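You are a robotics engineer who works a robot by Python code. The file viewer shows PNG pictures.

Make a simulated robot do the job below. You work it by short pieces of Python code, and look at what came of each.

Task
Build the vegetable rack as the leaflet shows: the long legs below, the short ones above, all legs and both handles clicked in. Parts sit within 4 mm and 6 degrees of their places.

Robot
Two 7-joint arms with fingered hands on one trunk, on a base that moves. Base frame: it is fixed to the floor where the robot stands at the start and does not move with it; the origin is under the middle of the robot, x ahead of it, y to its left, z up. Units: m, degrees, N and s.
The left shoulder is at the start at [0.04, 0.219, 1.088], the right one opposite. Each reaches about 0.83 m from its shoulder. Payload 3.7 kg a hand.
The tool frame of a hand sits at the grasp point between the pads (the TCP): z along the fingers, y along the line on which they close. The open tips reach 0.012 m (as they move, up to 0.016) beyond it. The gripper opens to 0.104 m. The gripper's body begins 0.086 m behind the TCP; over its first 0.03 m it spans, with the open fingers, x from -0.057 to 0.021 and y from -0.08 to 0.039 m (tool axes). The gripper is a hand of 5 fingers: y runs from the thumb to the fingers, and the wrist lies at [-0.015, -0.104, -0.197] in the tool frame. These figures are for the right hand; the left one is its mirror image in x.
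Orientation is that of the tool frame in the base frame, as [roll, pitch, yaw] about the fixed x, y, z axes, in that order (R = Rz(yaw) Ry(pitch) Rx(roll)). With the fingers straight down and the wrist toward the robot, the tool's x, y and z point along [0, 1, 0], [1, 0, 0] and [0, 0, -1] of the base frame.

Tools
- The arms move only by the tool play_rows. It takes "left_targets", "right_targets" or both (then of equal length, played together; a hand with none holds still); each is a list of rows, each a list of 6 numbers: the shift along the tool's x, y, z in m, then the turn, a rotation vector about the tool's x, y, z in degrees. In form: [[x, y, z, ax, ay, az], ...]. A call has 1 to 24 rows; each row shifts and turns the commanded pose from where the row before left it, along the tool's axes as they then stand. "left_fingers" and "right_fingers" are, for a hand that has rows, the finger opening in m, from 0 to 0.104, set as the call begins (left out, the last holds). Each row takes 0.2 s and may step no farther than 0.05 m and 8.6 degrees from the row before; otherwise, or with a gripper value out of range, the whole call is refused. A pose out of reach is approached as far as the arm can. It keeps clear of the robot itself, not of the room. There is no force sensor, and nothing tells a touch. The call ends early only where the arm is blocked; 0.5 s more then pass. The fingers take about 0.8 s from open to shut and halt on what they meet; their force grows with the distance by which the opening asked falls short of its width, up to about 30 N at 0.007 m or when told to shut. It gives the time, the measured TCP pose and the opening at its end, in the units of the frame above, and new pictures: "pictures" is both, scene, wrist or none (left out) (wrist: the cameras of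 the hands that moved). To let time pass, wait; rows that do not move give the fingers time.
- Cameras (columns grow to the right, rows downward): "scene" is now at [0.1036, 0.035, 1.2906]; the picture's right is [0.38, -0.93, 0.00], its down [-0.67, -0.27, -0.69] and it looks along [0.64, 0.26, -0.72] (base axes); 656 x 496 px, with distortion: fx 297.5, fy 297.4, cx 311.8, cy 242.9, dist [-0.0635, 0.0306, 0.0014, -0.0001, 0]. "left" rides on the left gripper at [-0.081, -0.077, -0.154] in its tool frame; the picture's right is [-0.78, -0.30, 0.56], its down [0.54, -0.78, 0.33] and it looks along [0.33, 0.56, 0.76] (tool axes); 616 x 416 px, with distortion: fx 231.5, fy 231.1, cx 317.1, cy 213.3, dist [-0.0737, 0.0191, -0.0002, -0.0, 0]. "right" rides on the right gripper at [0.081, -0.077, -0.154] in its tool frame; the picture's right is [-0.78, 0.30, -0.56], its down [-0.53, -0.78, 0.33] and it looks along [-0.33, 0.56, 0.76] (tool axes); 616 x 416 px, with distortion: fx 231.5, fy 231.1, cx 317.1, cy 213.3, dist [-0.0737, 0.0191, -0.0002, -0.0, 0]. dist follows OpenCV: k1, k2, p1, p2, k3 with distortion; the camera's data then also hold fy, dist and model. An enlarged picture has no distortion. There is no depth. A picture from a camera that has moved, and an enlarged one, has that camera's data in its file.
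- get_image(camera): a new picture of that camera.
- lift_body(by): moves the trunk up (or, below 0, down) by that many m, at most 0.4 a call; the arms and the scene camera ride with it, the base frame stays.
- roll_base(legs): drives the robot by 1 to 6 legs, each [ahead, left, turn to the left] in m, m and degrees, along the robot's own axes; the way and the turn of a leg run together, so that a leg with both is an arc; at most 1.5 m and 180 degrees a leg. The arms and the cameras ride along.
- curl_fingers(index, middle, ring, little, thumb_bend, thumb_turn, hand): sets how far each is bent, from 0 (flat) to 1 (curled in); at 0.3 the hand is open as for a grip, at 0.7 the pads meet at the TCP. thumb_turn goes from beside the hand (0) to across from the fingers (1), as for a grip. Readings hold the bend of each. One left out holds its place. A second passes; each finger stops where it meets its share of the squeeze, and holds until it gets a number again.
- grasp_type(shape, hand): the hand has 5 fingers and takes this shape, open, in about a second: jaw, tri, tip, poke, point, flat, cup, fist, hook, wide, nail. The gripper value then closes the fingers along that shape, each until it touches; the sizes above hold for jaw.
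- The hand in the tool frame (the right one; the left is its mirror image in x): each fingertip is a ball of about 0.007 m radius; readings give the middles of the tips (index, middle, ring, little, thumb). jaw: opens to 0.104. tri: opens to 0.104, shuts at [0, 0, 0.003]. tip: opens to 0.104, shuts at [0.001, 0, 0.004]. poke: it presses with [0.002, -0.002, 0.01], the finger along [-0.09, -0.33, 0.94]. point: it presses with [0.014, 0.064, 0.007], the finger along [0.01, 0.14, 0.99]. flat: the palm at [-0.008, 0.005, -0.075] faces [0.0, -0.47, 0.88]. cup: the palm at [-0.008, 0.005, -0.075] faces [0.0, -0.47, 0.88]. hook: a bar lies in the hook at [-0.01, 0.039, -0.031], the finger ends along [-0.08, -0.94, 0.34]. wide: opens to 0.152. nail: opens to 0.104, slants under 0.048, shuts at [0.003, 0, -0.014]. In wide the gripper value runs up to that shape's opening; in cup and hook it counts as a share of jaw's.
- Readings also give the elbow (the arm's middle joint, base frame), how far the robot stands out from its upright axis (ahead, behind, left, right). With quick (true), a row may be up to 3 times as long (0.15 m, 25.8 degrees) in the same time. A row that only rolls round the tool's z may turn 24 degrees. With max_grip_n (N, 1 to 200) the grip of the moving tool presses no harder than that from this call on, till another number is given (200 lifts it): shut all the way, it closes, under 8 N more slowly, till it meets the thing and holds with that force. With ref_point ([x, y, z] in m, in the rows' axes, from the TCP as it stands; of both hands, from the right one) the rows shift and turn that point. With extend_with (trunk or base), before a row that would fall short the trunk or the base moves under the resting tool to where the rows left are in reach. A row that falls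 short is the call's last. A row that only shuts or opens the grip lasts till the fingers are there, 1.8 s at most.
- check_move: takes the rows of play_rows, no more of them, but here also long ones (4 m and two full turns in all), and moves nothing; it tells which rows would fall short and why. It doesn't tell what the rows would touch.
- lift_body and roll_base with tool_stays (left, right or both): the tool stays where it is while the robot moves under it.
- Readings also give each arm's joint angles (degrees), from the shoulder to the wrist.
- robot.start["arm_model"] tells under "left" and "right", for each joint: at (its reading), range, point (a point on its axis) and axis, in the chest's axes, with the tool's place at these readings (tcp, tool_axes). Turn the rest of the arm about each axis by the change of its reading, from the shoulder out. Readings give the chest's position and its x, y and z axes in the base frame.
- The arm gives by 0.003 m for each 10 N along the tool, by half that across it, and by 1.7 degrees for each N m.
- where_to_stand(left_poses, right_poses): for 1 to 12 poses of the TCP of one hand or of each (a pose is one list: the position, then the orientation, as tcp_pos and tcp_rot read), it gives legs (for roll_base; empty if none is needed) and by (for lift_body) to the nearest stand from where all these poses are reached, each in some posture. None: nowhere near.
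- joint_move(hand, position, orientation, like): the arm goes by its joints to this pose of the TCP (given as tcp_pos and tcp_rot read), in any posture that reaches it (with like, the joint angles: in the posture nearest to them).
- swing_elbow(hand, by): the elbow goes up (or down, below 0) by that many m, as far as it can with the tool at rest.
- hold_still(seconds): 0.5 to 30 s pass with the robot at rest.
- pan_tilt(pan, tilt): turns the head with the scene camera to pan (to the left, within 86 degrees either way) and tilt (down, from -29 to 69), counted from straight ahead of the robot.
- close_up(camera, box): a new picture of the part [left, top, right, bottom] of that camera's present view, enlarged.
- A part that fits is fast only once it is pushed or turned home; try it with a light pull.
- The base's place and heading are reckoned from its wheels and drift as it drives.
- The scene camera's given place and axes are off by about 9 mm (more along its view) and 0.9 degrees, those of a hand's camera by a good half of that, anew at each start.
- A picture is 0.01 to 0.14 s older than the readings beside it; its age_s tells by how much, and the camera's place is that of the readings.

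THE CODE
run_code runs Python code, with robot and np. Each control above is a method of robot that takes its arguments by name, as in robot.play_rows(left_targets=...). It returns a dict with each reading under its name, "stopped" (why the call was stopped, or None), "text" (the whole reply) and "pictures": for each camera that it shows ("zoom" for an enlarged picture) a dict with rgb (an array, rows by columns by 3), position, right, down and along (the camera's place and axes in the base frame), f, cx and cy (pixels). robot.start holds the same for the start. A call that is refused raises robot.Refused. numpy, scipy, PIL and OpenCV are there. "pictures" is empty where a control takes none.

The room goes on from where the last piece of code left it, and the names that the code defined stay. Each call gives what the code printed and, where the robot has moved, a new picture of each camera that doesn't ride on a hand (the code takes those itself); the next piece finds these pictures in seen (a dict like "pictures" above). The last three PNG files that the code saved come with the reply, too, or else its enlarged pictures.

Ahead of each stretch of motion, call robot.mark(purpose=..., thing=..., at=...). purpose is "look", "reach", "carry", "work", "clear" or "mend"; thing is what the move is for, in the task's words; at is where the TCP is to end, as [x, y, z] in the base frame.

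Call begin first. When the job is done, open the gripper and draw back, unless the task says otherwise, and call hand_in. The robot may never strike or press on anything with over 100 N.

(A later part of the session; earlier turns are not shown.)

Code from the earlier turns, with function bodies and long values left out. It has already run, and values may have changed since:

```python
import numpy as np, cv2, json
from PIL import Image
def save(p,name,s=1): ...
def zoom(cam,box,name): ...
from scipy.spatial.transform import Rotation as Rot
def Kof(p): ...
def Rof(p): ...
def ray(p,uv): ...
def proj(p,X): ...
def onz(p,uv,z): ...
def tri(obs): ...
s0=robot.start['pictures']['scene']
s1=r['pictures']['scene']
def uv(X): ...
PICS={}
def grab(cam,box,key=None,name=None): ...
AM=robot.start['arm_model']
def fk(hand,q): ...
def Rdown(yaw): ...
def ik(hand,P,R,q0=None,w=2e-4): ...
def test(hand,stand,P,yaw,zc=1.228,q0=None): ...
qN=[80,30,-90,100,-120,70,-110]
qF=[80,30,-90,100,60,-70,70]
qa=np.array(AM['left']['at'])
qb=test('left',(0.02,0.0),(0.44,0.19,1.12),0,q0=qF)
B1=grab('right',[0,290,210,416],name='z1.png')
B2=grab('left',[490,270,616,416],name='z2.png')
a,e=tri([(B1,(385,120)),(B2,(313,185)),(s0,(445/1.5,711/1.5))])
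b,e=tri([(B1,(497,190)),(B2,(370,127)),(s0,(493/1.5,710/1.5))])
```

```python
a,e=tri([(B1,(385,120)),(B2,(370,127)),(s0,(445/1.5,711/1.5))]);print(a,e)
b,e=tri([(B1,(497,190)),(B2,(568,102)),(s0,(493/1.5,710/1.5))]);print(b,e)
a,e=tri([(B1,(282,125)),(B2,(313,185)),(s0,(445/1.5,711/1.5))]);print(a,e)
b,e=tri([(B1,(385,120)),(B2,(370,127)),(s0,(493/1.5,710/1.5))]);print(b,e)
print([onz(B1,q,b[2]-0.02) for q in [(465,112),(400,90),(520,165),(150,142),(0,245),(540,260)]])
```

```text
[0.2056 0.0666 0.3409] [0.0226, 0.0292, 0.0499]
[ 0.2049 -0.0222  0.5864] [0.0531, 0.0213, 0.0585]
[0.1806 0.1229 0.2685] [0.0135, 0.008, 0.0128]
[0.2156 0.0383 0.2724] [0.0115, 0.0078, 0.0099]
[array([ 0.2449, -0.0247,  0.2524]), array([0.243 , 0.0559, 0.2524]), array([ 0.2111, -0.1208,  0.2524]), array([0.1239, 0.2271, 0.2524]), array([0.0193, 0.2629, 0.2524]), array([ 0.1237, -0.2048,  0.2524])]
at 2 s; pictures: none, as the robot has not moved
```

```python
TH=np.radians(23.4)
RC=Rot.from_euler('z',TH).as_matrix()
def cb(u,v,z): return RC@np.array([u,v,z],float)
def uv(X): return RC.T@np.array(X,float)
def Rc(yaw): return RC@Rdown(yaw)
RD=dict(robot.start)
LOG=[]
def upd(r,show=True):
    global RD
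    RD={**RD,**{k:v for k,v in r.items() if k not in('pictures','text')}}
    LOG.append(dict(RD))
    if r.get('stopped'): print('STOPPED:',r['stopped'])
    if show: status()
    return r
def pose(h): return np.array(RD[h+'_tcp_pos'],float),Rot.from_euler('xyz',RD[h+'_tcp_rot'],degrees=True).as_matrix()
def status():
    print('t',RD['clock'],'base',RD['robot x, y, heading'],'chest z',RD['chest position'][2])
    for h in('left','right'):
        p,R=pose(h); e=Rot.from_matrix(RC.T@R@Rdown(0).T).as_euler('xyz',degrees=True)
        print(' ',h,'uvz',uv(p),'rot',np.round(e,1),'w',RD[h+'_gripper_width'],'q',np.round(RD[h+'_joint angles']).astype(int),'elb',np.round(uv(RD[h+'_elbow']),2))
def eul(R): return [float(a) for a in Rot.from_matrix(R).as_euler('xyz',degrees=True)]
def mark(purpose,thing,at): robot.mark(purpose=purpose,thing=thing,at=[round(float(a),4) for a in at])
mark('reach','long legs',cb(0.458,0.164,0.97))
upd(robot.lift_body(by=0.14))
upd(robot.roll_base(legs=[[0.03,0.0,23.3]]))
STATION=1
r=upd(robot.pan_tilt(pan=10,tilt=52))
print(r['text'])
s2=dict(r['pictures']['scene']);s2['cam']='scene';s2['st']=1;PICS['s2']=s2
```

```text
t 3.9 base [0.0012, 0.0021, 0.1] chest z 1.2238
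  left uvz [0.4725 0.1148 1.3205] rot [ -0.2   0.  -23.2] w 0.1034 q [  0 126  38 108 116 -77  38] elb [0.24 0.41 1.42]
  right uvz [ 0.2924 -0.2109  1.318 ] rot [ -0.1   0.  -23.4] w 0.1034 q [126  30 -68 111 -82 111 -98] elb [ 0.1  -0.44  1.4 ]
t 6.0 base [0.0263, 0.0016, 22.9] chest z 1.2244
  left uvz [0.4218 0.2814 1.321 ] rot [-0.1  0.1 -0.5] w 0.1034 q [  0 126  38 108 116 -77  38] elb [0.09 0.46 1.42]
  right uvz [ 0.381  -0.0866  1.3192] rot [-0.1  0.2 -0.6] w 0.1034 q [126  30 -68 111 -83 111 -98] elb [ 0.29 -0.37  1.4 ]
t 7.4 base [0.0264, 0.0016, 22.9] chest z 1.2244
  left uvz [0.4214 0.2814 1.3213] rot [-0.1  0.1 -0.5] w 0.1034 q [  0 126  38 108 116 -77  38] elb [0.09 0.46 1.42]
  right uvz [ 0.3808 -0.0868  1.3194] rot [-0.1  0.2 -0.6] w 0.1034 q [126  30 -68 111 -83 111 -98] elb [ 0.29 -0.37  1.4 ]
clock: 7.4
left_tcp_pos: [0.275, 0.4256, 1.3213]
left_tcp_rot: [-179.9, 0.1, 112.9]
left_gripper_width: 0.1034
left_shape: jaw
left_bend: [0.3, 0.3, 0.3, 0.3, 0.3, 0.97]
left_fingertips: [[-0.006, 0.0574, 0.0025], [0.0109, 0.0585, 0.0044], [0.028, 0.0603, -0.0003], [0.0429, 0.0569, -0.0196], [0.0004, -0.0587, 0.0025]]
left_joint angles: [-0.3, 126.2, 37.7, 108.1, 115.6, -76.8, 37.7]
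left_elbow: [-0.0992, 0.457, 1.424]
right_tcp_pos: [0.3839, 0.0716, 1.3194]
right_tcp_rot: [-179.8, 0.1, 112.8]
right_gripper_width: 0.1034
right_shape: jaw
right_bend: [0.3, 0.3, 0.3, 0.3, 0.3, 0.97]
right_fingertips: [[0.0058, 0.0589, 0.0031], [-0.0114, 0.0593, 0.0038], [-0.0289, 0.0595, -0.0005], [-0.0431, 0.0572, -0.0183], [0.0003, -0.059, 0.0023]]
right_joint angles: [126.1, 29.8, -67.8, 111.0, -82.6, 110.6, -97.6]
right_elbow: [0.4129, -0.2219, 1.3995]
trunk travel left (down, up): [-0.463, 0.009]
robot x, y, heading: [0.0264, 0.0016, 22.9]
stands out: [0.465, 0.296, 0.548, 0.43]
chest position: [0.0302, 0.0069, 1.2244]
chest axes: [[0.9219, 0.3874, -0.0014], [-0.3874, 0.9219, -0.0009], [0.0009, 0.0014, 1.0]]
head pan, tilt: [10.0, 52.1]
at 7 s; pictures: scene
```

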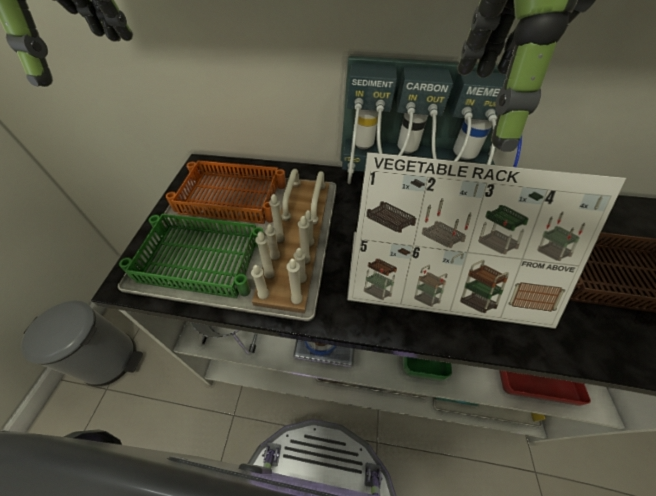

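```python
print('wall',[uv(onz(s2,q,0)) for q in [(10,437),(55,378)]],'bin',uv(onz(s2,(100,383),0.02)),uv(onz(s2,(60,335),0.3)))
def boxof(cam,pts,pad=15,ref=None):
    p=ref if ref is not None else robot.get_image(camera=cam)['pictures'][cam]
    q=proj(p,pts);H,W=p['rgb'].shape[:2]
    return [max(0,q[:,0].min()-pad),max(0,q[:,1].min()-pad),min(W,q[:,0].max()+pad),min(H,q[:,1].max()+pad)]
LEAF=np.array([cb(0.428,-0.010,0.852),cb(0.433,-0.428,0.85),cb(0.595,-0.428,1.108),cb(0.595,-0.012,1.106)])
BOARD=np.array([cb(u,v,z) for u in(0.39,0.58) for v in (0.075,0.185) for z in (0.865,1.005)])
grab('scene',boxof('scene',LEAF,5),'S2leaf')
grab('right',boxof('right',LEAF,5),'R2leaf')
grab('left',boxof('left',LEAF,5),'L2leaf')
grab('scene',boxof('scene',BOARD,5),'S2legs','z1.png')
grab('left',boxof('left',BOARD,5),'L2legs','z2.png')
grab('right',boxof('right',BOARD,5),'R2legs','z3.png')
```

```text
wall [array([0.0336, 1.2367, 0.    ]), array([0.2582, 1.2177, 0.    ])] bin [0.2719 0.9865 0.02  ] [0.3762 1.0526 0.3   ]
at 7 s; pictures: z1.png, z2.png, z3.png
```

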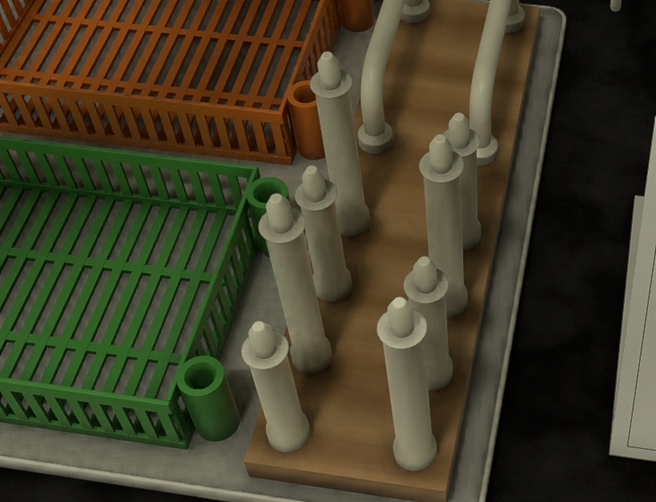

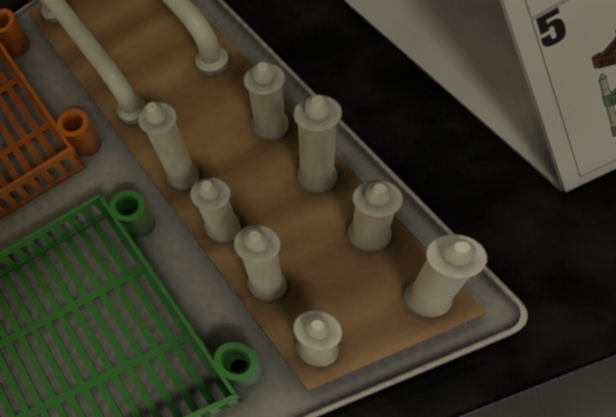

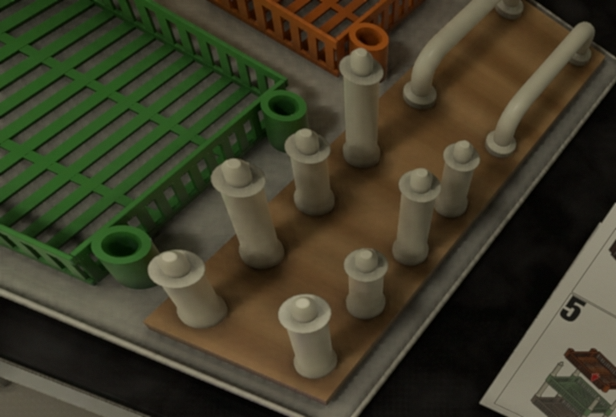

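```python
from scipy.sparse import lil_matrix
def gray(p): return cv2.cvtColor(np.asarray(p['rgb']).astype(np.uint8),cv2.COLOR_RGB2GRAY).astype(np.float32)
CAL={c:np.zeros(6) for c in('scene','left','right')}
STC={}   # station -> (dx,dy,dyaw) about the base-frame origin
def cor(p,cal=None,stc=None,n=None):
    cal=CAL if cal is None else cal
    c=cal[p['cam']] if n is None else cal[p['cam']]+n
    R=Rof(p); pos=np.array(p['position'],float)+R@c[:3]; R=R@Rot.from_rotvec(c[3:]).as_matrix()
    if stc is not None and p['st'] in stc:
        s=stc[p['st']]; Rs=Rot.from_euler('z',s[2]).as_matrix(); pos=Rs@pos+[s[0],s[1],0]; R=Rs@R
    q=dict(p); q['position']=pos; q['right'],q['down'],q['along']=R.T; return q
o=LEAF[3]; ex=LEAF[2]-LEAF[3]; ex/=np.linalg.norm(ex); ey=LEAF[0]-LEAF[3]; ey-=ex*(ex@ey); ey/=np.linalg.norm(ey)
PLANE=[o,ex,ey]; SC=0.0007
def planepts(g): g=np.atleast_2d(g); return PLANE[0]+np.outer((g[:,0]-40)*SC,PLANE[1])+np.outer((g[:,1]-40)*SC,PLANE[2])
def ortho(p):
    W,H=680,520; gx,gy=np.meshgrid(np.arange(W),np.arange(H)); X=planepts(np.c_[gx.ravel(),gy.ravel()])
    q=proj(p,X).astype(np.float32); return cv2.remap(gray(p),q[:,0].reshape(H,W),q[:,1].reshape(H,W),cv2.INTER_LINEAR,borderValue=0)
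REF=ortho(cor(PICS['S2leaf']))
m=np.zeros(REF.shape,np.uint8); m[62:455,62:615]=255
FE=cv2.goodFeaturesToTrack(cv2.GaussianBlur(REF,(0,0),2),70,0.02,35,mask=m,blockSize=15)[:,0].astype(int)
OBS={}  # (pic,point)->pixel
def matchleaf(key,sr=35,hw=22,thr=0.8):
    p=cor(PICS[key],stc=STC); I=ortho(p); Ib=cv2.GaussianBlur(I,(0,0),1.0); Rb=cv2.GaussianBlur(REF,(0,0),1.2); out=[]
    for k in [k for k in OBS if k[0]==key and k[1].startswith('f')]: del OBS[k]
    for i,(x,y) in enumerate(FE):
        T=Rb[y-hw:y+hw+1,x-hw:x+hw+1]; x0,y0=max(0,x-hw-sr),max(0,y-hw-sr); S=Ib[y0:y+hw+sr+1,x0:x+hw+sr+1]
        r=cv2.matchTemplate(S,T,cv2.TM_CCOEFF_NORMED); _,mx,_,(a,b)=cv2.minMaxLoc(r)
        if mx<thr or a in(0,r.shape[1]-1) or b in(0,r.shape[0]-1): continue
        if (I[y0+b:y0+b+2*hw+1,x0+a:x0+a+2*hw+1]==0).any(): continue
        dx=0.5*(r[b,a-1]-r[b,a+1])/(r[b,a-1]-2*r[b,a]+r[b,a+1]); dy=0.5*(r[b-1,a]-r[b+1,a])/(r[b-1,a]-2*r[b,a]+r[b+1,a])
        out.append((i,x0+a+hw+dx,y0+b+hw+dy))
    if len(out)<8: print(key,'few',len(out)); return I
    out=np.array(out); Hm,inl=cv2.findHomography(FE[out[:,0].astype(int)].astype(float),out[:,1:],cv2.RANSAC,1.5); out=out[inl[:,0]>0]
    for (i,x,y),q in zip(out,proj(p,planepts(out[:,1:]))): OBS[(key,'f%d'%i)]=q
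    print(key,len(out),'shift',np.round((out[:,1:]-FE[out[:,0].astype(int)]).mean(0),1)); return I
ims=[matchleaf(k) for k in('S2leaf','R2leaf','L2leaf','S1leaf','L0leaf','R0leaf','s0')]
cv2.imwrite('z1.png',cv2.resize(np.vstack([np.hstack(ims[:3]),np.hstack(ims[3:6])]),None,fx=0.6,fy=0.6)*1.4)
```

```text
S2leaf 68 shift [-0.  0.]
R2leaf 53 shift [-13.6   0.1]
L2leaf 22 shift [10.9 -8.6]
S1leaf 55 shift [-13.2   5.6]
L0leaf 53 shift [ 8.9 -1.6]
R0leaf 64 shift [-22.9  -7.3]
s0 65 shift [-3.6 -0.1]
at 7 s; pictures: z1.png
```

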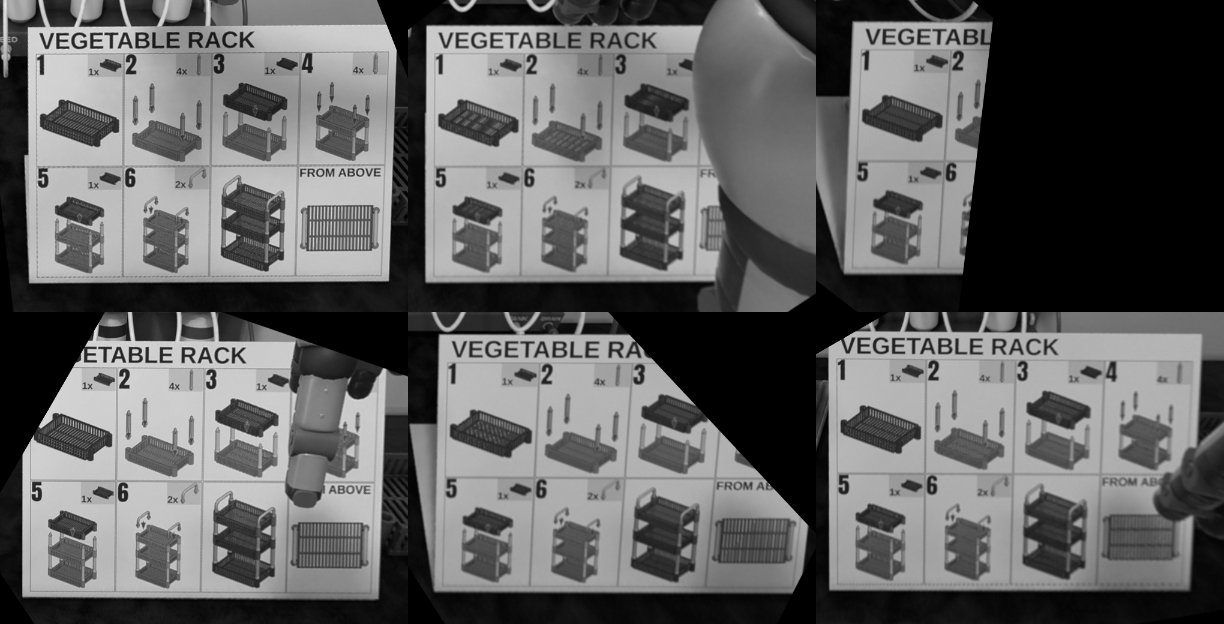

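```python
man={'S2legs':dict(R1=(399,303),R2=(424,262),R3=(440,140),R4=(459,118),L1=(259,326),L2=(276,199),L3=(312,170),L4=(327,57),gFR=(201,374),gBR=(268,190)),
'L2legs':dict(R1=(461,247),R2=(379,189),R3=(318,102),R4=(263,68),L1=(317,326),L2=(254,236),L3=(206,186),L4=(152,108),gFR=(235,361),gBR=(128,207),oFR=(73,123)),
'R2legs':dict(R1=(303,303),R2=(367,255),R3=(422,175),R4=(465,146),L1=(169,257),L2=(232,165),L3=(304,134),L4=(360,53),gFR=(121,244),gBR=(283,105),oFR=(369,36)),
'S0legs':dict(R1=(339,258),R2=(364,241),R3=(366,134),R4=(387,134),L1=(214,311),L2=(218,194),L3=(257,186),L4=(260,88),gFR=(174,385),oBR=(292,65)),
'L0s':dict(R1=(373,178),R2=(246,66),L1=(238,360),L2=(72,229),L3=(9,122)),'R0h':dict(R4=(86,243))}
for k,d in man.items():
    for n,q in d.items(): OBS[(k,n)]=np.array(q,float)
def montage(items,name,hw=20,s=3,cols=10,gain=1.4):
    T=[]
    for p,q,lab in items:
        im=np.asarray(p['rgb']).astype(np.float32)*gain
        M=np.array([[s,0,s*(hw-q[0])],[0,s,s*(hw-q[1])]],float)
        t=np.clip(cv2.warpAffine(im,M,(2*hw*s,2*hw*s),flags=cv2.INTER_CUBIC),0,255).astype(np.uint8)
        c=hw*s; cv2.drawMarker(t,(c,c),(255,0,0),cv2.MARKER_CROSS,7,1); cv2.putText(t,lab,(2,11),0,0.38,(255,255,0),1); T.append(t)
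    while len(T)%cols: T.append(np.zeros_like(T[0]))
    Image.fromarray(np.vstack([np.hstack(T[i:i+cols]) for i in range(0,len(T),cols)])).save(name)
montage([(PICS[k],q,k[:3]+n) for k,d in man.items() for n,q in d.items()],'z1.png')
PTS={}
def grp(p): return (p['cam'],)+tuple(np.round(p['position'],4))+tuple(np.round(p['along'],4))
def BA(refst=1,sn=(0.0003,0.06),verbose=True,extra=None):
    global CAL,STC,NZ,COV
    names={}
    for (k,n) in OBS: names.setdefault(n,set()).add(grp(PICS[k]))
    names=[n for n in names if len(names[n])>1]; ob=[(k,n) for (k,n) in OBS if n in names]
    keys=sorted({k for k,n in ob}); groups=sorted({grp(PICS[k]) for k in keys}); sts=sorted({PICS[k]['st'] for k in keys}-{refst})
    cams=['scene','left','right']; i1=18; i2=i1+3*len(sts); i3=i2+6*len(groups)
    X0=[tri([(cor(PICS[k],stc=STC),OBS[(k,n)]) for k,m in ob if m==n])[0] for n in names]
    x0=np.r_[np.concatenate([CAL[c] for c in cams]),np.concatenate([STC.get(s,np.zeros(3)) for s in sts]) if sts else [],np.zeros(6*len(groups)),np.ravel(X0)]
    by={k:([names.index(n) for kk,n in ob if kk==k],np.array([OBS[(kk,n)] for kk,n in ob if kk==k]),np.array([0.5 if n.startswith('f') else 1.0 for kk,n in ob if kk==k])) for k in keys}
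    sig=np.r_[[.004,.004,.007],np.radians([.55]*3),np.tile(np.r_[[.0025,.0025,.004],np.radians([.33]*3)],2),np.tile([.02,.02,.03],len(sts)),np.tile(np.r_[[sn[0]]*3,np.radians([sn[1]]*3)],len(groups))]
    def un(x): return {c:x[6*i:6*i+6] for i,c in enumerate(cams)},{s:x[i1+3*i:i1+3*i+3] for i,s in enumerate(sts)},{g:x[i2+6*i:i2+6*i+6] for i,g in enumerate(groups)},x[i3:].reshape(-1,3)
    def res(x,det=False):
        cal,stc,nz,X=un(x); out=[]
        for k in keys:
            ix,q,s=by[k]; e=(proj(cor(PICS[k],cal,stc,nz[grp(PICS[k])]),X[ix])-q)
            if det: print(k,len(ix),'rms px %.2f'%np.sqrt((e**2).mean()),'noise',np.round(nz[grp(PICS[k])][:3]*1e3,2),np.round(np.degrees(nz[grp(PICS[k])][3:]),3))
            e=e/s[:,None]; nn=np.linalg.norm(e,axis=1,keepdims=True); out.append((e/(1+(nn/3)**2)**0.25).ravel())
        ex=extra(cal) if extra else []
        return np.r_[np.concatenate(out),x[:i3]/sig,ex]
    x=x0.copy()
    for it in range(7):
        r=res(x); J=np.zeros((len(r),len(x)))
        for j in range(i3): d=x.copy(); d[j]+=1e-6; J[:,j]=(res(d)-r)/1e-6
        rowpt=np.concatenate([np.repeat(by[k][0],2) for k in keys])
        for a in range(3):
            d=x.copy(); d[i3+a::3]+=1e-6; dr=(res(d)-r)/1e-6; J[np.arange(len(rowpt)),i3+3*rowpt+a]=dr[:len(rowpt)]
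        H=J.T@J; x=x-np.linalg.solve(H+1e-3*np.eye(len(x)),J.T@r)
    sd=np.sqrt(np.diag(np.linalg.inv(H+1e-3*np.eye(len(x)))))
    CAL,STC,NZ,X=un(x); PTS.update(dict(zip(names,X)))
    if verbose: res(x,True)
    for i,c in enumerate(cams): print(c,np.round(CAL[c][:3]*1e3,1),np.round(np.degrees(CAL[c][3:]),2),'sd',np.round(sd[6*i:6*i+3]*1e3,1),np.round(np.degrees(sd[6*i+3:6*i+6]),2))
    print({s:(np.round(v[:2]*1e3,1),round(np.degrees(v[2]),2)) for s,v in STC.items()},'cost',(res(x)**2).sum(),len(r)-len(x))
BA()
for n in PTS:
    if n[0]!='f': print(n,uv(PTS[n]))
```

```text
L0leaf 53 rms px 3.40 noise [-0.44  0.06 -0.03] [-0.065 -0.071 -0.037]
L0s 5 rms px 0.72 noise [-0.44  0.06 -0.03] [-0.065 -0.071 -0.037]
L2leaf 22 rms px 4.36 noise [ 0.35 -0.08  0.09] [0.052 0.062 0.061]
L2legs 11 rms px 2.17 noise [ 0.35 -0.08  0.09] [0.052 0.062 0.061]
R0h 1 rms px 34.91 noise [0.36 0.05 0.25] [-0.03   0.105  0.003]
R0leaf 64 rms px 4.42 noise [0.36 0.05 0.25] [-0.03   0.105  0.003]
R2leaf 53 rms px 0.62 noise [-0.38 -0.1  -0.19] [ 0.035 -0.084  0.005]
R2legs 11 rms px 5.58 noise [-0.38 -0.1  -0.19] [ 0.035 -0.084  0.005]
S0legs 9 rms px 0.75 noise [-0.28  0.06 -0.21] [-0.019 -0.046  0.001]
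S1leaf 55 rms px 1.59 noise [ 0.14 -0.12  0.01] [0.003 0.049 0.05 ]
S2leaf 67 rms px 0.88 noise [0.15 0.02 0.19] [ 0.023 -0.016 -0.048]
S2legs 10 rms px 0.70 noise [0.15 0.02 0.19] [ 0.023 -0.016 -0.048]
s0 65 rms px 0.15 noise [-0.28  0.06 -0.21] [-0.019 -0.046  0.001]
scene [ 1.  -7.4 -4.5] [ 0.58 -1.13  0.22] sd [0.9 1.7 1.7] [0.11 0.15 0.13]
left [-6.1 -1.9 11.9] [-0.4  -0.28  0.71] sd [1.6 1.5 2.2] [0.18 0.16 0.15]
right [-1.6 -3.8 11. ] [0.15 0.64 0.25] sd [1.5 1.4 1.9] [0.15 0.15 0.16]
{0: (array([ 0.4, -3.5]), np.float64(0.33))} cost 5518.931039228304 618
R1 [0.4161 0.097  1.0129]
R2 [0.4664 0.0975 0.9783]
R3 [0.515  0.0975 1.0156]
R4 [0.5653 0.0979 0.9802]
L1 [0.4164 0.1686 0.9766]
L2 [0.4668 0.1683 1.0129]
L3 [0.5167 0.1685 0.9785]
L4 [0.5643 0.1689 1.0162]
gFR [0.4271 0.2172 0.9027]
gBR [0.5543 0.2162 0.91  ]
oFR [0.6481 0.2137 0.8949]
at 7 s; pictures: z1.png
```

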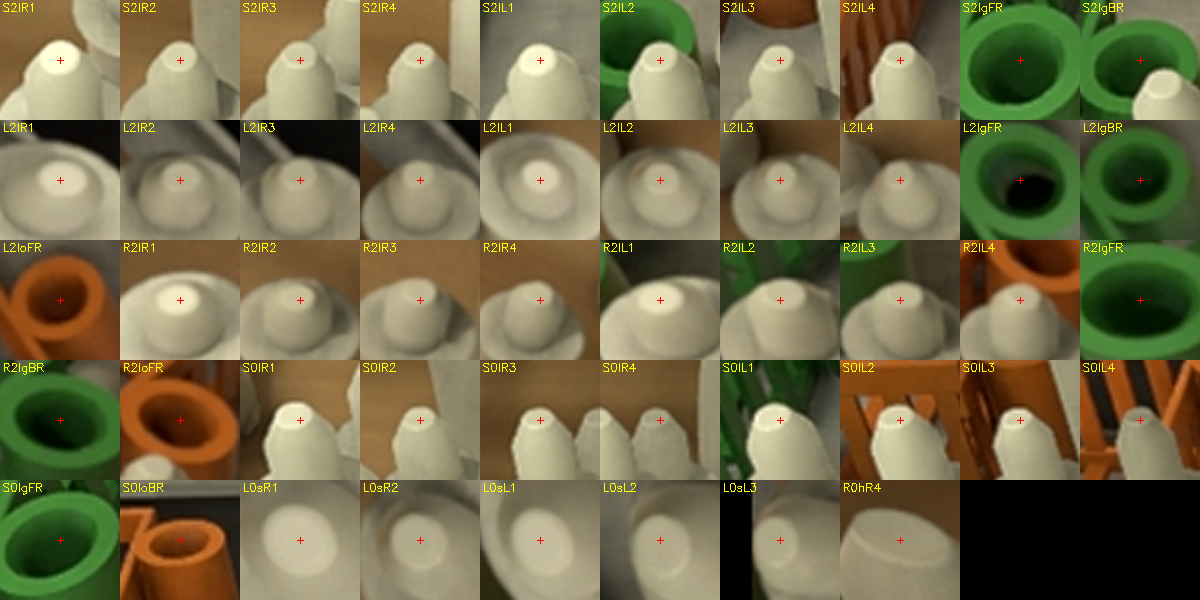

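```python
def cmpzoom(raw,z):
    H,W=z['rgb'].shape[:2]; gx,gy=np.meshgrid(np.arange(W),np.arange(H))
    d=np.c_[(gx.ravel()-z['cx'])/z['f'],(gy.ravel()-z['cy'])/z.get('fy',z['f']),np.ones(W*H)]
    X=d@Rof(z).T+np.array(z['position']); q=proj(raw,X).astype(np.float32)
    A=cv2.remap(gray(raw),q[:,0].reshape(H,W),q[:,1].reshape(H,W),cv2.INTER_CUBIC); B=cv2.GaussianBlur(gray(z),(0,0),max(1,z['f']/raw['f']*0.7))
    M=np.eye(2,3,dtype=np.float32); msk=(A>0).astype(np.uint8)
    cc,M=cv2.findTransformECC(B,A,M,cv2.MOTION_AFFINE,(3,100,1e-6),cv2.erode(msk,np.ones((9,9))),1)
    print(z['f'],z['cx'],z['cy'],'cc %.3f'%cc,M.ravel(),'centre shift raw px',(M@[W/2,H/2,1]-[W/2,H/2])*raw['f']/z['f'])
    return A,B
for a,b in(('pr0','R0leaf'),('pr0','R0h'),('pl0','L0leaf'),('pl0','L0s'),('s2','S2leaf'),('s2','S2legs'),('s1','S1leaf')):
    print(b,end=' '); A,B=cmpzoom(PICS[a],PICS[b])
print({k:v for k,v in PICS['R0h'].items() if k!='rgb'})
print(robot.close_up(camera='right',box=[0,0,115,90])['text'])
for k in('R0leaf','L0leaf','L2leaf','R2legs'):
    p=cor(PICS[k],CAL,STC,NZ[grp(PICS[k])])
    print(k,[(n,np.round(OBS[(kk,n)]).astype(int).tolist(),np.round(proj(p,PTS[n])[0]-OBS[(kk,n)],1).tolist()) for kk,n in OBS if kk==k and n in PTS][:14])
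```

```text
R0leaf 374.0 429.8 371.3 cc 0.997 [ 1.0001 -0.0005 -0.1374 -0.      1.0009 -0.4996] centre shift raw px [-0.1369 -0.199 ]
R0h 981.1 1444.1 974.0 cc 0.993 [ 0.9989 -0.0003 -1.0288  0.0014  1.003  -3.2316] centre shift raw px [-0.3342 -0.5115]
L0leaf 358.9 87.5 355.5 cc 0.995 [ 0.9999  0.0001 -0.3668  0.      1.0003 -0.4549] centre shift raw px [-0.2375 -0.2484]
L0s 992.7 -163.2 -202.1 cc 0.985 [ 1.0035 -0.0032 -1.6191 -0.0018  1.0016 -1.7849] centre shift raw px [-0.2822 -0.471 ]
S2leaf 669.6 -56.8 262.3 cc 0.997 [ 1.0007 -0.0003 -0.6917 -0.0001  1.     -0.7369] centre shift raw px [-0.2384 -0.3341]
S2legs 1130.6 472.8 237.1 cc 0.982 [ 1.0025 -0.001  -2.646   0.0028  1.0016 -3.3908] centre shift raw px [-0.544  -0.5439]
S1leaf 498.4 595.9 144.4 cc 0.998 [ 1.0001  0.0003 -0.396   0.0001  0.9998 -0.4153] centre shift raw px [-0.1816 -0.2578]
{'position': array([0.2754, 0.0058, 1.333 ]), 'right': array([ 0.2986, -0.7755,  0.5563]), 'down': array([-0.7768, -0.5361, -0.3304]), 'along': array([ 0.5544, -0.3335, -0.7624]), 'f': 981.1, 'cx': 1444.1, 'cy': 974.0, 'age_s': 0.027, 'cam': 'right', 'st': 0, 'rd': {'stopped': None, '4.24 times; it has an f, cx and cy of its own': ''}}
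4.24 times; it has an f, cx and cy of its own
R0leaf [('f0', [153, 42], [-9.5, -10.6]), ('f1', [216, 75], [-6.8, -8.3]), ('f2', [103, 243], [-8.7, -4.4]), ('f3', [287, 113], [-4.9, -7.6]), ('f4', [231, 279], [-4.6, -2.8]), ('f5', [264, 145], [-5.2, -6.7]), ('f6', [111, 44], [-11.3, -11.3]), ('f7', [416, 175], [-2.0, -4.8]), ('f8', [110, 151], [-10.1, -7.3]), ('f9', [226, 213], [-5.4, -4.6]), ('f10', [462, 221], [-1.1, -3.4]), ('f11', [146, 141], [-8.6, -7.1]), ('f12', [374, 195], [-2.7, -4.4]), ('f13', [328, 136], [-3.7, -6.4])]
L0leaf [('f0', [190, 206], [-0.2, -0.5]), ('f1', [219, 165], [0.0, -1.3]), ('f2', [289, 335], [-0.0, -0.6]), ('f3', [261, 111], [0.9, -3.7]), ('f4', [357, 251], [0.9, -2.5]), ('f5', [275, 149], [0.7, -2.8]), ('f6', [184, 240], [-0.2, -0.2]), ('f8', [239, 287], [-0.3, -0.4]), ('f9', [309, 220], [0.7, -2.0]), ('f11', [241, 256], [-0.1, -0.6]), ('f12', [357, 39], [1.5, -5.7]), ('f13', [290, 72], [1.0, -4.6]), ('f15', [304, 252], [0.4, -1.7]), ('f16', [521, 160], [3.5, -5.9])]
L2leaf [('f0', [441, 155], [2.1, -3.8]), ('f1', [495, 119], [2.8, -5.0]), ('f2', [458, 312], [1.2, -3.3]), ('f3', [573, 68], [5.8, -7.6]), ('f4', [579, 247], [3.4, -5.9]), ('f5', [562, 115], [4.9, -6.8]), ('f6', [416, 188], [2.1, -3.6]), ('f8', [440, 250], [1.6, -3.3]), ('f9', [549, 201], [3.5, -5.5]), ('f11', [460, 219], [1.9, -3.8]), ('f15', [524, 233], [2.8, -4.9]), ('f19', [483, 324], [1.4, -3.6]), ('f21', [514, 136], [4.2, -6.0]), ('f23', [537, 263], [2.6, -5.1])]
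R2legs [('R1', [303, 303], [-6.1, -0.6]), ('R2', [367, 255], [-6.1, -2.6]), ('R3', [422, 175], [-6.1, -4.7]), ('R4', [465, 146], [-5.9, -4.2]), ('L1', [169, 257], [-8.3, -2.4]), ('L2', [232, 165], [-5.5, -5.1]), ('L3', [304, 134], [-5.1, -4.8]), ('L4', [360, 53], [-8.4, -5.4]), ('gFR', [121, 244], [-9.2, -3.0]), ('gBR', [283, 105], [-9.9, -4.4]), ('oFR', [369, 36], [-0.7, 0.7])]
at 7 s; pictures: 042_zoom.png
```

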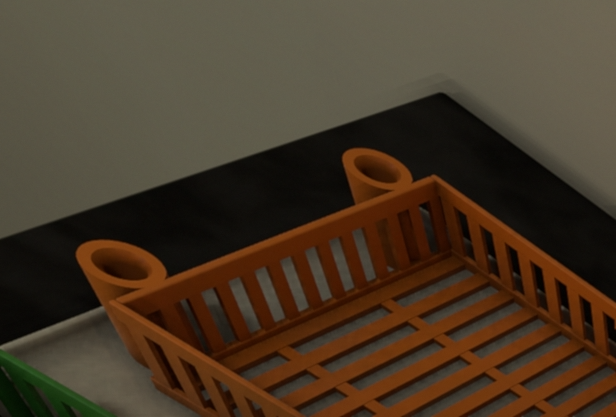

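```python
def Kof(p): return np.array([[p['f'],0,p['cx']-0.5],[0,p.get('fy',p['f']),p['cy']-0.5],[0,0,1.]])
def BA(refst=1,sn=(0.0003,0.06),verbose=True,extra=None):
    global CAL,STC,NZ,COV
    names={}
    for (k,n) in OBS: names.setdefault(n,set()).add(grp(PICS[k]))
    names=[n for n in names if len(names[n])>1]; ob=[(k,n) for (k,n) in OBS if n in names]
    keys=sorted({k for k,n in ob}); groups=sorted({grp(PICS[k]) for k in keys}); sts=sorted({PICS[k]['st'] for k in keys}-{refst})
    cams=['scene','left','right']; i1=18; i2=i1+3*len(sts); i3=i2+6*len(groups)
    X0=[tri([(cor(PICS[k],stc=STC),OBS[(k,n)]) for k,m in ob if m==n])[0] for n in names]
    x0=np.r_[np.concatenate([CAL[c] for c in cams]),np.concatenate([STC.get(s,np.zeros(3)) for s in sts]) if sts else [],np.zeros(6*len(groups)),np.ravel(X0)]
    by={k:([names.index(n) for kk,n in ob if kk==k],np.array([OBS[(kk,n)] for kk,n in ob if kk==k]),np.array([0.4 if n.startswith('f') else 0.8 for kk,n in ob if kk==k])) for k in keys}
    sig=np.r_[[.004,.004,.007],np.radians([.55]*3),np.tile(np.r_[[.0025,.0025,.004],np.radians([.33]*3)],2),np.tile([.03,.03,.04],len(sts)),np.tile(np.r_[[sn[0]]*3,np.radians([sn[1]]*3)],len(groups))]
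    def un(x): return {c:x[6*i:6*i+6] for i,c in enumerate(cams)},{s:x[i1+3*i:i1+3*i+3] for i,s in enumerate(sts)},{g:x[i2+6*i:i2+6*i+6] for i,g in enumerate(groups)},x[i3:].reshape(-1,3)
    def res(x,det=False):
        cal,stc,nz,X=un(x); out=[]
        for k in keys:
            ix,q,s=by[k]; e=(proj(cor(PICS[k],cal,stc,nz[grp(PICS[k])]),X[ix])-q)
            if det: print(k,len(ix),'rms px %.2f'%np.sqrt((e**2).mean()),'noise',np.round(nz[grp(PICS[k])][:3]*1e3,2),np.round(np.degrees(nz[grp(PICS[k])][3:]),3))
            out.append((e/s[:,None]).ravel())
        ex=extra(cal) if extra else []
        return np.r_[np.concatenate(out),x[:i3]/sig,ex]
    x=x0.copy(); rowpt=np.concatenate([np.repeat(by[k][0],2) for k in keys]); no=len(rowpt)
    for it in range(6):
        r=res(x); J=np.zeros((len(r),len(x)))
        for j in range(i3): d=x.copy(); d[j]+=1e-6; J[:,j]=(res(d)-r)/1e-6
        for a in range(3):
            d=x.copy(); d[i3+a::3]+=1e-6; dr=(res(d)-r)/1e-6; J[np.arange(no),i3+3*rowpt+a]=dr[:no]
        w=np.ones(len(r))
        if it>1: w[:no]=np.repeat(1/np.sqrt(1+(r[:no].reshape(-1,2)**2).sum(1)/6),2)
        J*=w[:,None]; H=J.T@J; x=x-np.linalg.solve(H+1e-3*np.eye(len(x)),J.T@(r*w))
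    sd=np.sqrt(np.diag(np.linalg.inv(H+1e-3*np.eye(len(x)))))
    CAL,STC,NZ,X=un(x); PTS.update(dict(zip(names,X)))
    if verbose: res(x,True)
    for i,c in enumerate(cams): print(c,np.round(CAL[c][:3]*1e3,1),np.round(np.degrees(CAL[c][3:]),2),'sd',np.round(sd[6*i:6*i+3]*1e3,1),np.round(np.degrees(sd[6*i+3:6*i+6]),2))
    print({s:(np.round(v[:2]*1e3,1).tolist(),float(round(np.degrees(v[2]),2))) for s,v in STC.items()},'cost',(res(x)**2).sum(),len(r)-len(x))
fix={'S2legs':dict(R1=(0,-1),R2=(0,-1.5),R3=(0,-2.5),R4=(0,-2),L1=(-.5,-.5),L2=(0,-2),L3=(-.5,-1.5),L4=(0,-1.5),gFR=(1,.5),gBR=(1.5,.5)),
'L2legs':dict(R1=(.7,-.7),R2=(0,-1.5),R3=(0,-2),R4=(-.7,-1.7),L1=(0,-1.3),L2=(0,-1.5),L3=(-.7,-1.3),L4=(-.7,-1),gFR=(0,0),gBR=(-1.3,-1.3),oFR=(-.7,-1)),
'R2legs':dict(R1=(-.5,0),R2=(.5,-1),R3=(0,-2.7),R4=(0,-2),L1=(0,-.7),L2=(.7,-2.3),L3=(0,-1.5),L4=(0,-1.3),gFR=(0,-.7),gBR=(0,0),oFR=(-2,0)),
'S0legs':dict(R1=(-2,-1.7),R2=(-.5,-1),R3=(0,-.5),R4=(0,-.7),L1=(-1.3,-1.5),L2=(-.5,-1.3),L3=(-.5,-.5),L4=(-.5,-1),gFR=(-3,.5)),
'L0s':dict(R1=(-.5,0),R2=(-.3,.5),L1=(.5,.3),L2=(0,1.7),L3=(-1.7,.5)),'R0h':dict(R4=(0,-1.5))}
for k,d in fix.items():
    for n,q in d.items(): OBS[(k,n)]=np.array(man[k][n],float)+q
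for c in CAL: CAL[c]=np.zeros(6)
STC={}
BA()
for n in PTS:
    if n[0]!='f': print(n,uv(PTS[n]))
```

```text
L0leaf 53 rms px 0.11 noise [-0.3  -0.09 -0.04] [ 0.014 -0.045 -0.032]
L0s 5 rms px 0.22 noise [-0.3  -0.09 -0.04] [ 0.014 -0.045 -0.032]
L2leaf 22 rms px 0.08 noise [0.24 0.06 0.1 ] [-0.024  0.045  0.033]
L2legs 11 rms px 0.35 noise [0.24 0.06 0.1 ] [-0.024  0.045  0.033]
R0h 1 rms px 0.20 noise [ 0.19 -0.01 -0.1 ] [-0.01   0.047 -0.017]
R0leaf 64 rms px 0.08 noise [ 0.19 -0.01 -0.1 ] [-0.01   0.047 -0.017]
R2leaf 53 rms px 0.10 noise [-0.18 -0.02  0.15] [ 0.02  -0.03   0.023]
R2legs 11 rms px 0.45 noise [-0.18 -0.02  0.15] [ 0.02  -0.03   0.023]
S0legs 9 rms px 0.45 noise [-0.15  0.08  0.01] [-0.013 -0.058 -0.001]
S1leaf 55 rms px 0.09 noise [ 0.18 -0.04  0.05] [-0.03   0.052  0.029]
S2leaf 67 rms px 0.11 noise [-0.02 -0.07 -0.06] [ 0.049 -0.002 -0.024]
S2legs 10 rms px 0.57 noise [-0.02 -0.07 -0.06] [ 0.049 -0.002 -0.024]
s0 65 rms px 0.06 noise [-0.15  0.08  0.01] [-0.013 -0.058 -0.001]
scene [ 1.  -5.7 -1.4] [ 0.57 -0.7   0.28] sd [0.7 1.5 1.5] [0.08 0.14 0.13]
left [-4.1 -1.8 11.5] [-0.31 -0.01  0.  ] sd [1.5 1.3 1.8] [0.15 0.12 0.14]
right [ 0.9 -1.8  9.1] [0.29 0.52 0.19] sd [1.2 1.2 1.7] [0.12 0.12 0.15]
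{0: ([1.1, -0.5], 0.11)} cost 105.40711243475634 618
R1 [0.4159 0.093  1.0132]
R2 [0.4662 0.0931 0.9781]
R3 [0.516  0.0931 1.014 ]
R4 [0.5665 0.0933 0.9788]
L1 [0.4158 0.1634 0.9779]
L2 [0.4659 0.1636 1.0136]
L3 [0.5163 0.1639 0.9782]
L4 [0.5659 0.164  1.0138]
gFR [0.4259 0.2108 0.9047]
gBR [0.5562 0.2106 0.9061]
oFR [0.6407 0.209  0.9075]
at 7 s; pictures: none, as the robot has not moved
```

```python
def circ(c,r,ax=(0,0,1),n=48):
    ax=np.array(ax,float);ax/=np.linalg.norm(ax);a=np.cross(ax,[1,0.01,0.02]);a/=np.linalg.norm(a);b=np.cross(ax,a);t=np.linspace(0,2*np.pi,n,endpoint=False)
    return np.array(c)+r*(np.outer(np.cos(t),a)+np.outer(np.sin(t),b))
def overlay(p,curves,name=None,s=2,gain=1.3,crop=None,col=(255,0,0)):
    im=np.clip(np.asarray(p['rgb']).astype(np.float32)*gain,0,255).astype(np.uint8); im=cv2.resize(im,None,fx=s,fy=s,interpolation=cv2.INTER_CUBIC)
    for c in curves:
        for q in (proj(p,c)+0.5)*s-0.5:
            if 0<=q[0]<im.shape[1] and 0<=q[1]<im.shape[0]: cv2.circle(im,(int(round(q[0]*8)),int(round(q[1]*8))),6,col,-1,cv2.LINE_AA,3)
    if crop: im=im[int(crop[1]*s):int(crop[3]*s),int(crop[0]*s):int(crop[2]*s)]
    if name: Image.fromarray(im).save(name)
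    return im
def corn(p): return cor(p,CAL,STC,NZ.get(grp(p)))
t=PTS['R1']
prof=[(0,0.003),(-0.005,0.0056),(-0.018,0.0056),(-0.018,0.012),(-0.134,0.012),(-0.139,0.012)]
cv=[circ(t+[0,0,z],r,n=24) for z,r in prof]
p=grab('scene',boxof('scene',[t+[0,0,0.005],t-[0,0,0.15]],12),'S2R1')
a=overlay(corn(p),cv,s=2,crop=(200,0,450,502))
b=overlay(corn(PICS['S0legs']),cv,s=4,crop=(300,220,425,471))
c=overlay(corn(PICS['R2legs']),cv,s=5,crop=(255,210,355,411))
Image.fromarray(np.hstack([a[:1000],b[:1000],c[:1000]])).save('z1.png')
```

```text
at 7 s; pictures: z1.png
```

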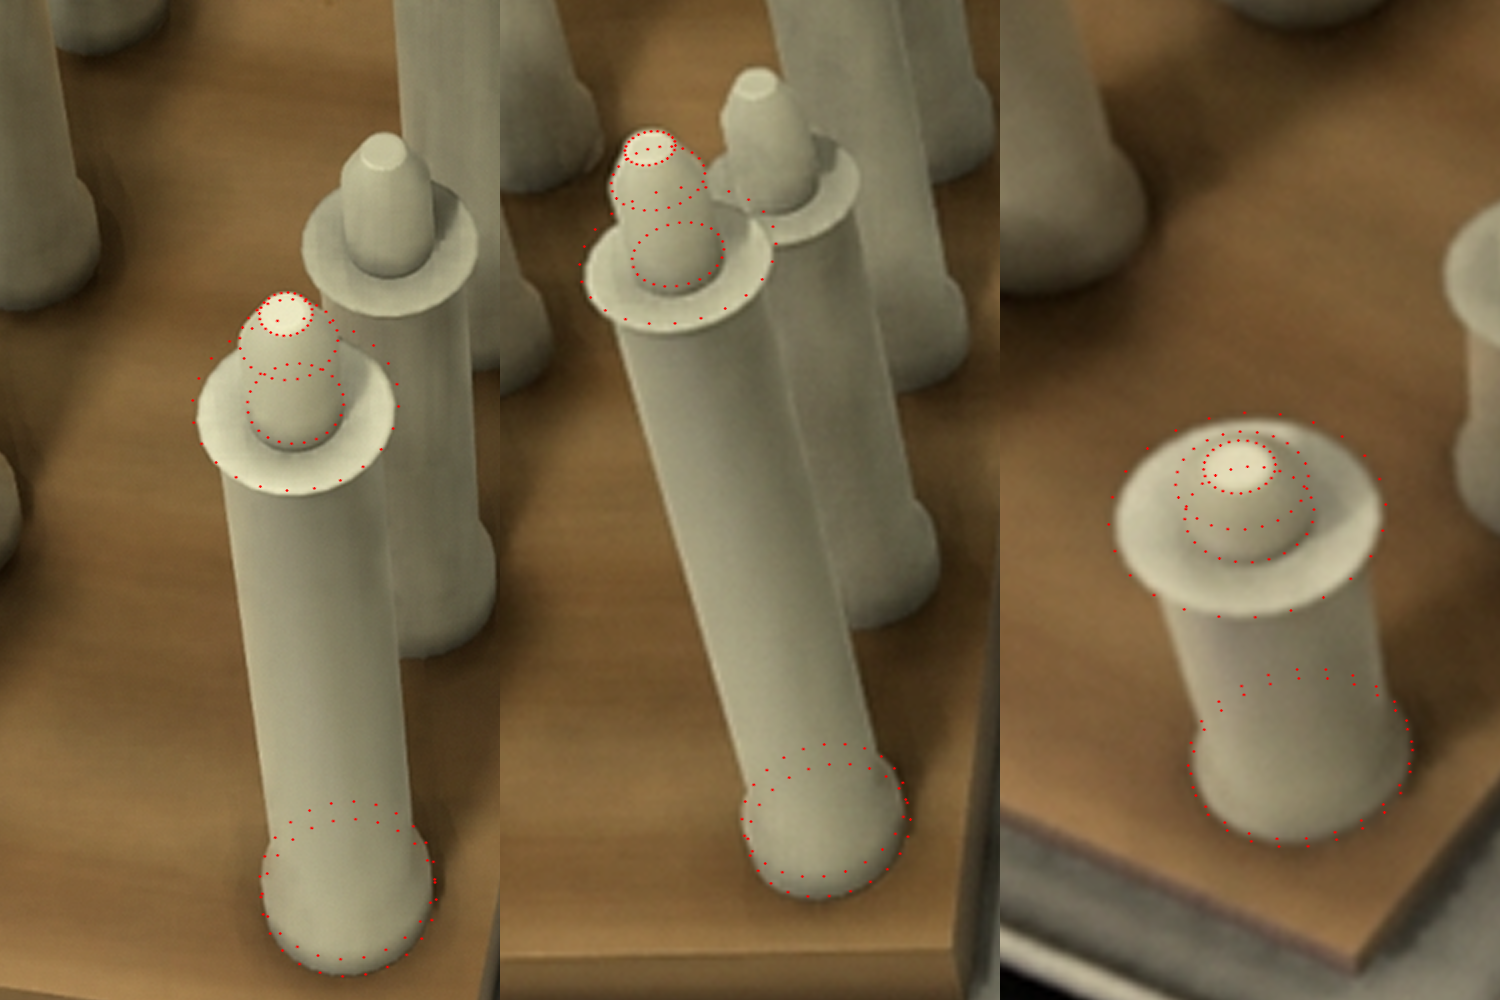

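```python
from scipy.spatial.transform import Slerp
CMD={h:pose(h) for h in('left','right')}
def resync(h=None):
    for k in([h] if h else('left','right')): CMD[k]=pose(k)
def dense(start,wps,blend=0.03):
    P=[np.array(start[0],float)]+[np.array(w[0],float) for w in wps]; Rs=[start[1]]
    for w in wps: Rs.append(w[1] if len(w)>1 and w[1] is not None else Rs[-1])
    L=[max(np.linalg.norm(P[i+1]-P[i]),np.degrees(Rot.from_matrix(Rs[i].T@Rs[i+1]).magnitude())*0.005,1e-5) for i in range(len(wps))]
    S=np.r_[0,np.cumsum(L)]; s=np.linspace(0,S[-1],600)
    X=np.array([np.interp(s,S,[p[k] for p in P]) for k in range(3)]).T
    for i in range(1,len(P)-1):
        b=min(blend,L[i-1]/2,L[i]/2); m=abs(s-S[i])<b; t=((s[m]-S[i]+b)/(2*b))[:,None]
        A=P[i]+(P[i-1]-P[i])*b/L[i-1]; B=P[i]+(P[i+1]-P[i])*b/L[i]; X[m]=(1-t)**2*A+2*t*(1-t)*P[i]+t**2*B
    return s,X,Slerp(S,Rot.from_matrix(Rs))
def prof_(n,ramp=2.0):
    k=np.arange(n)+0.5; v=np.minimum(1,np.minimum(k,n-k)/ramp+0.1); return np.cumsum(v)/v.sum()
def nrows(L,step):
    n=1
    while np.diff(np.r_[0,prof_(n)]).max()*L>step: n+=1
    return n
def torows(start,poses):
    p,R=start; rows=[]
    for q,Q in poses:
        rows.append([float(a) for a in np.r_[R.T@(q-p),np.degrees(Rot.from_matrix(R.T@Q).as_rotvec())]]); p,R=q,Q
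    return rows
def go(left=None,right=None,step=0.036,lf=None,rf=None,n=None,blend=0.03,check=False,show=True,tail=0,**kw):
    W={h:w for h,w in(('left',left),('right',right)) if w is not None}
    D={h:dense(CMD[h],w,blend) for h,w in W.items()}
    if n is None: n=max(nrows(d[0][-1],step) for d in D.values())
    args={}; last={}
    for h,(s,X,sl) in D.items():
        t=np.minimum(prof_(n)*s[-1],s[-1]); ps=[(np.array([np.interp(a,s,X[:,k]) for k in range(3)]),sl(a).as_matrix()) for a in t]
        args[h+'_targets']=torows(CMD[h],ps)+[[0.]*6]*tail; last[h]=ps[-1]
    if check:
        r=robot.check_move(**args); print(r['text']); return r
    if lf is not None: args['left_fingers']=lf
    if rf is not None: args['right_fingers']=rf
    r=upd(robot.play_rows(**args,**kw),False)
    for h in D: CMD[h]=last[h]
    if show: status()
    for h in D:
        p,R=pose(h); print('  ',h,'meas-cmd uvz mm',np.round(uv(p-CMD[h][0])*1e3,1),'deg',np.round(uv(np.degrees(Rot.from_matrix(R@CMD[h][1].T).as_rotvec())),2))
    return r
tgt=PTS['L2'].copy(); tgt[2]=1.10
mark('reach','long leg',[tgt[0],tgt[1],0.978])
r=upd(robot.joint_move(hand='left',position=[float(a) for a in tgt],orientation=eul(Rc(0)),like=[92,55,-82,130,62,-85,75]))
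print(r['text'][:200]); CMD['left']=(tgt,Rc(0))
save(robot.get_image(camera='left')['pictures']['left'],'z1.png',1.5)
```

```text
t 11.9 base [0.0263, 0.0016, 22.9] chest z 1.2246
  left uvz [0.4653 0.1637 1.1013] rot [-0.2 -0.1  0.2] w 0.1034 q [ 92  54 -76 129  65 -91  74] elb [0.28 0.45 1.24]
  right uvz [ 0.3813 -0.088   1.3191] rot [-0.1  0.2 -0.6] w 0.1034 q [126  30 -68 111 -82 111 -98] elb [ 0.29 -0.37  1.4 ]
clock: 11.9
left_tcp_pos: [0.362, 0.335, 1.1013]
left_tcp_rot: [179.9, 0.2, 113.6]
left_gripper_width: 0.1034
left_shape: jaw
left_bend: [0.3, 0.3, 0.3, 0.3, 0.3, 0.97]
left_fingertips: [[-0.006, 0.05
at 12 s; pictures: scene, z1.png
```

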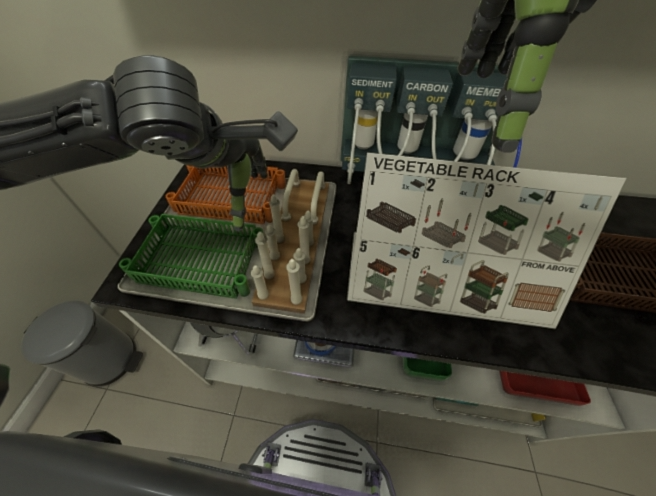

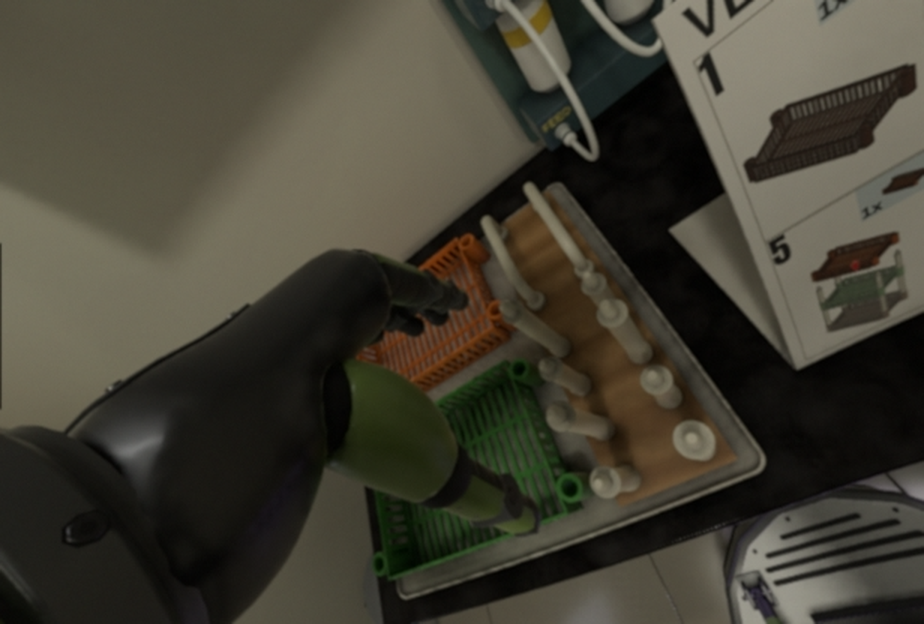

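```python
def cproj(cam):
    p=dict(robot.get_image(camera=cam)['pictures'][cam]);p['cam']=cam;p['st']=STATION;return p
def zpts(cam,pts,pad=10,key=None,name=None):
    return grab(cam,boxof(cam,pts,pad,ref=cor(cproj(cam))),key,name)
def tips(h):
    p,R=pose(h); return p+np.array(RD[h+'_fingertips'])@R.T
def sph(p,c,r): return circ(c,r,np.array(c)-p['position'],n=20)
TN=['R1','R2','R3','R4','L1','L2','L3','L4']
grab('left',[430,0,616,250],'L3leaf'); matchleaf('L3leaf')
p=zpts('left',[PTS[n] for n in TN+['gFR','gBR','oFR']],12,'L3legs'); pc=cor(p)
pred={n:proj(pc,PTS[n])[0] for n in TN+['gFR','gBR','oFR']}
montage([(p,q,n) for n,q in pred.items()],'z1.png',hw=20,s=4,cols=6)
T=tips('left'); s=zpts('scene',T,25,'S3tips'); a=overlay(corn(s),[sph(s,t,0.007) for t in T],s=1.5,gain=1.8)
l=zpts('left',T,25,'L3tips'); b=overlay(cor(l),[sph(cor(l),t,0.007) for t in T],s=1.5,gain=2.2)
Image.fromarray(a).save('z2.png');Image.fromarray(b).save('z3.png')
```

```text
L3leaf 12 shift [ -9.4 -14.2]
at 12 s; pictures: z1.png, z2.png, z3.png
```

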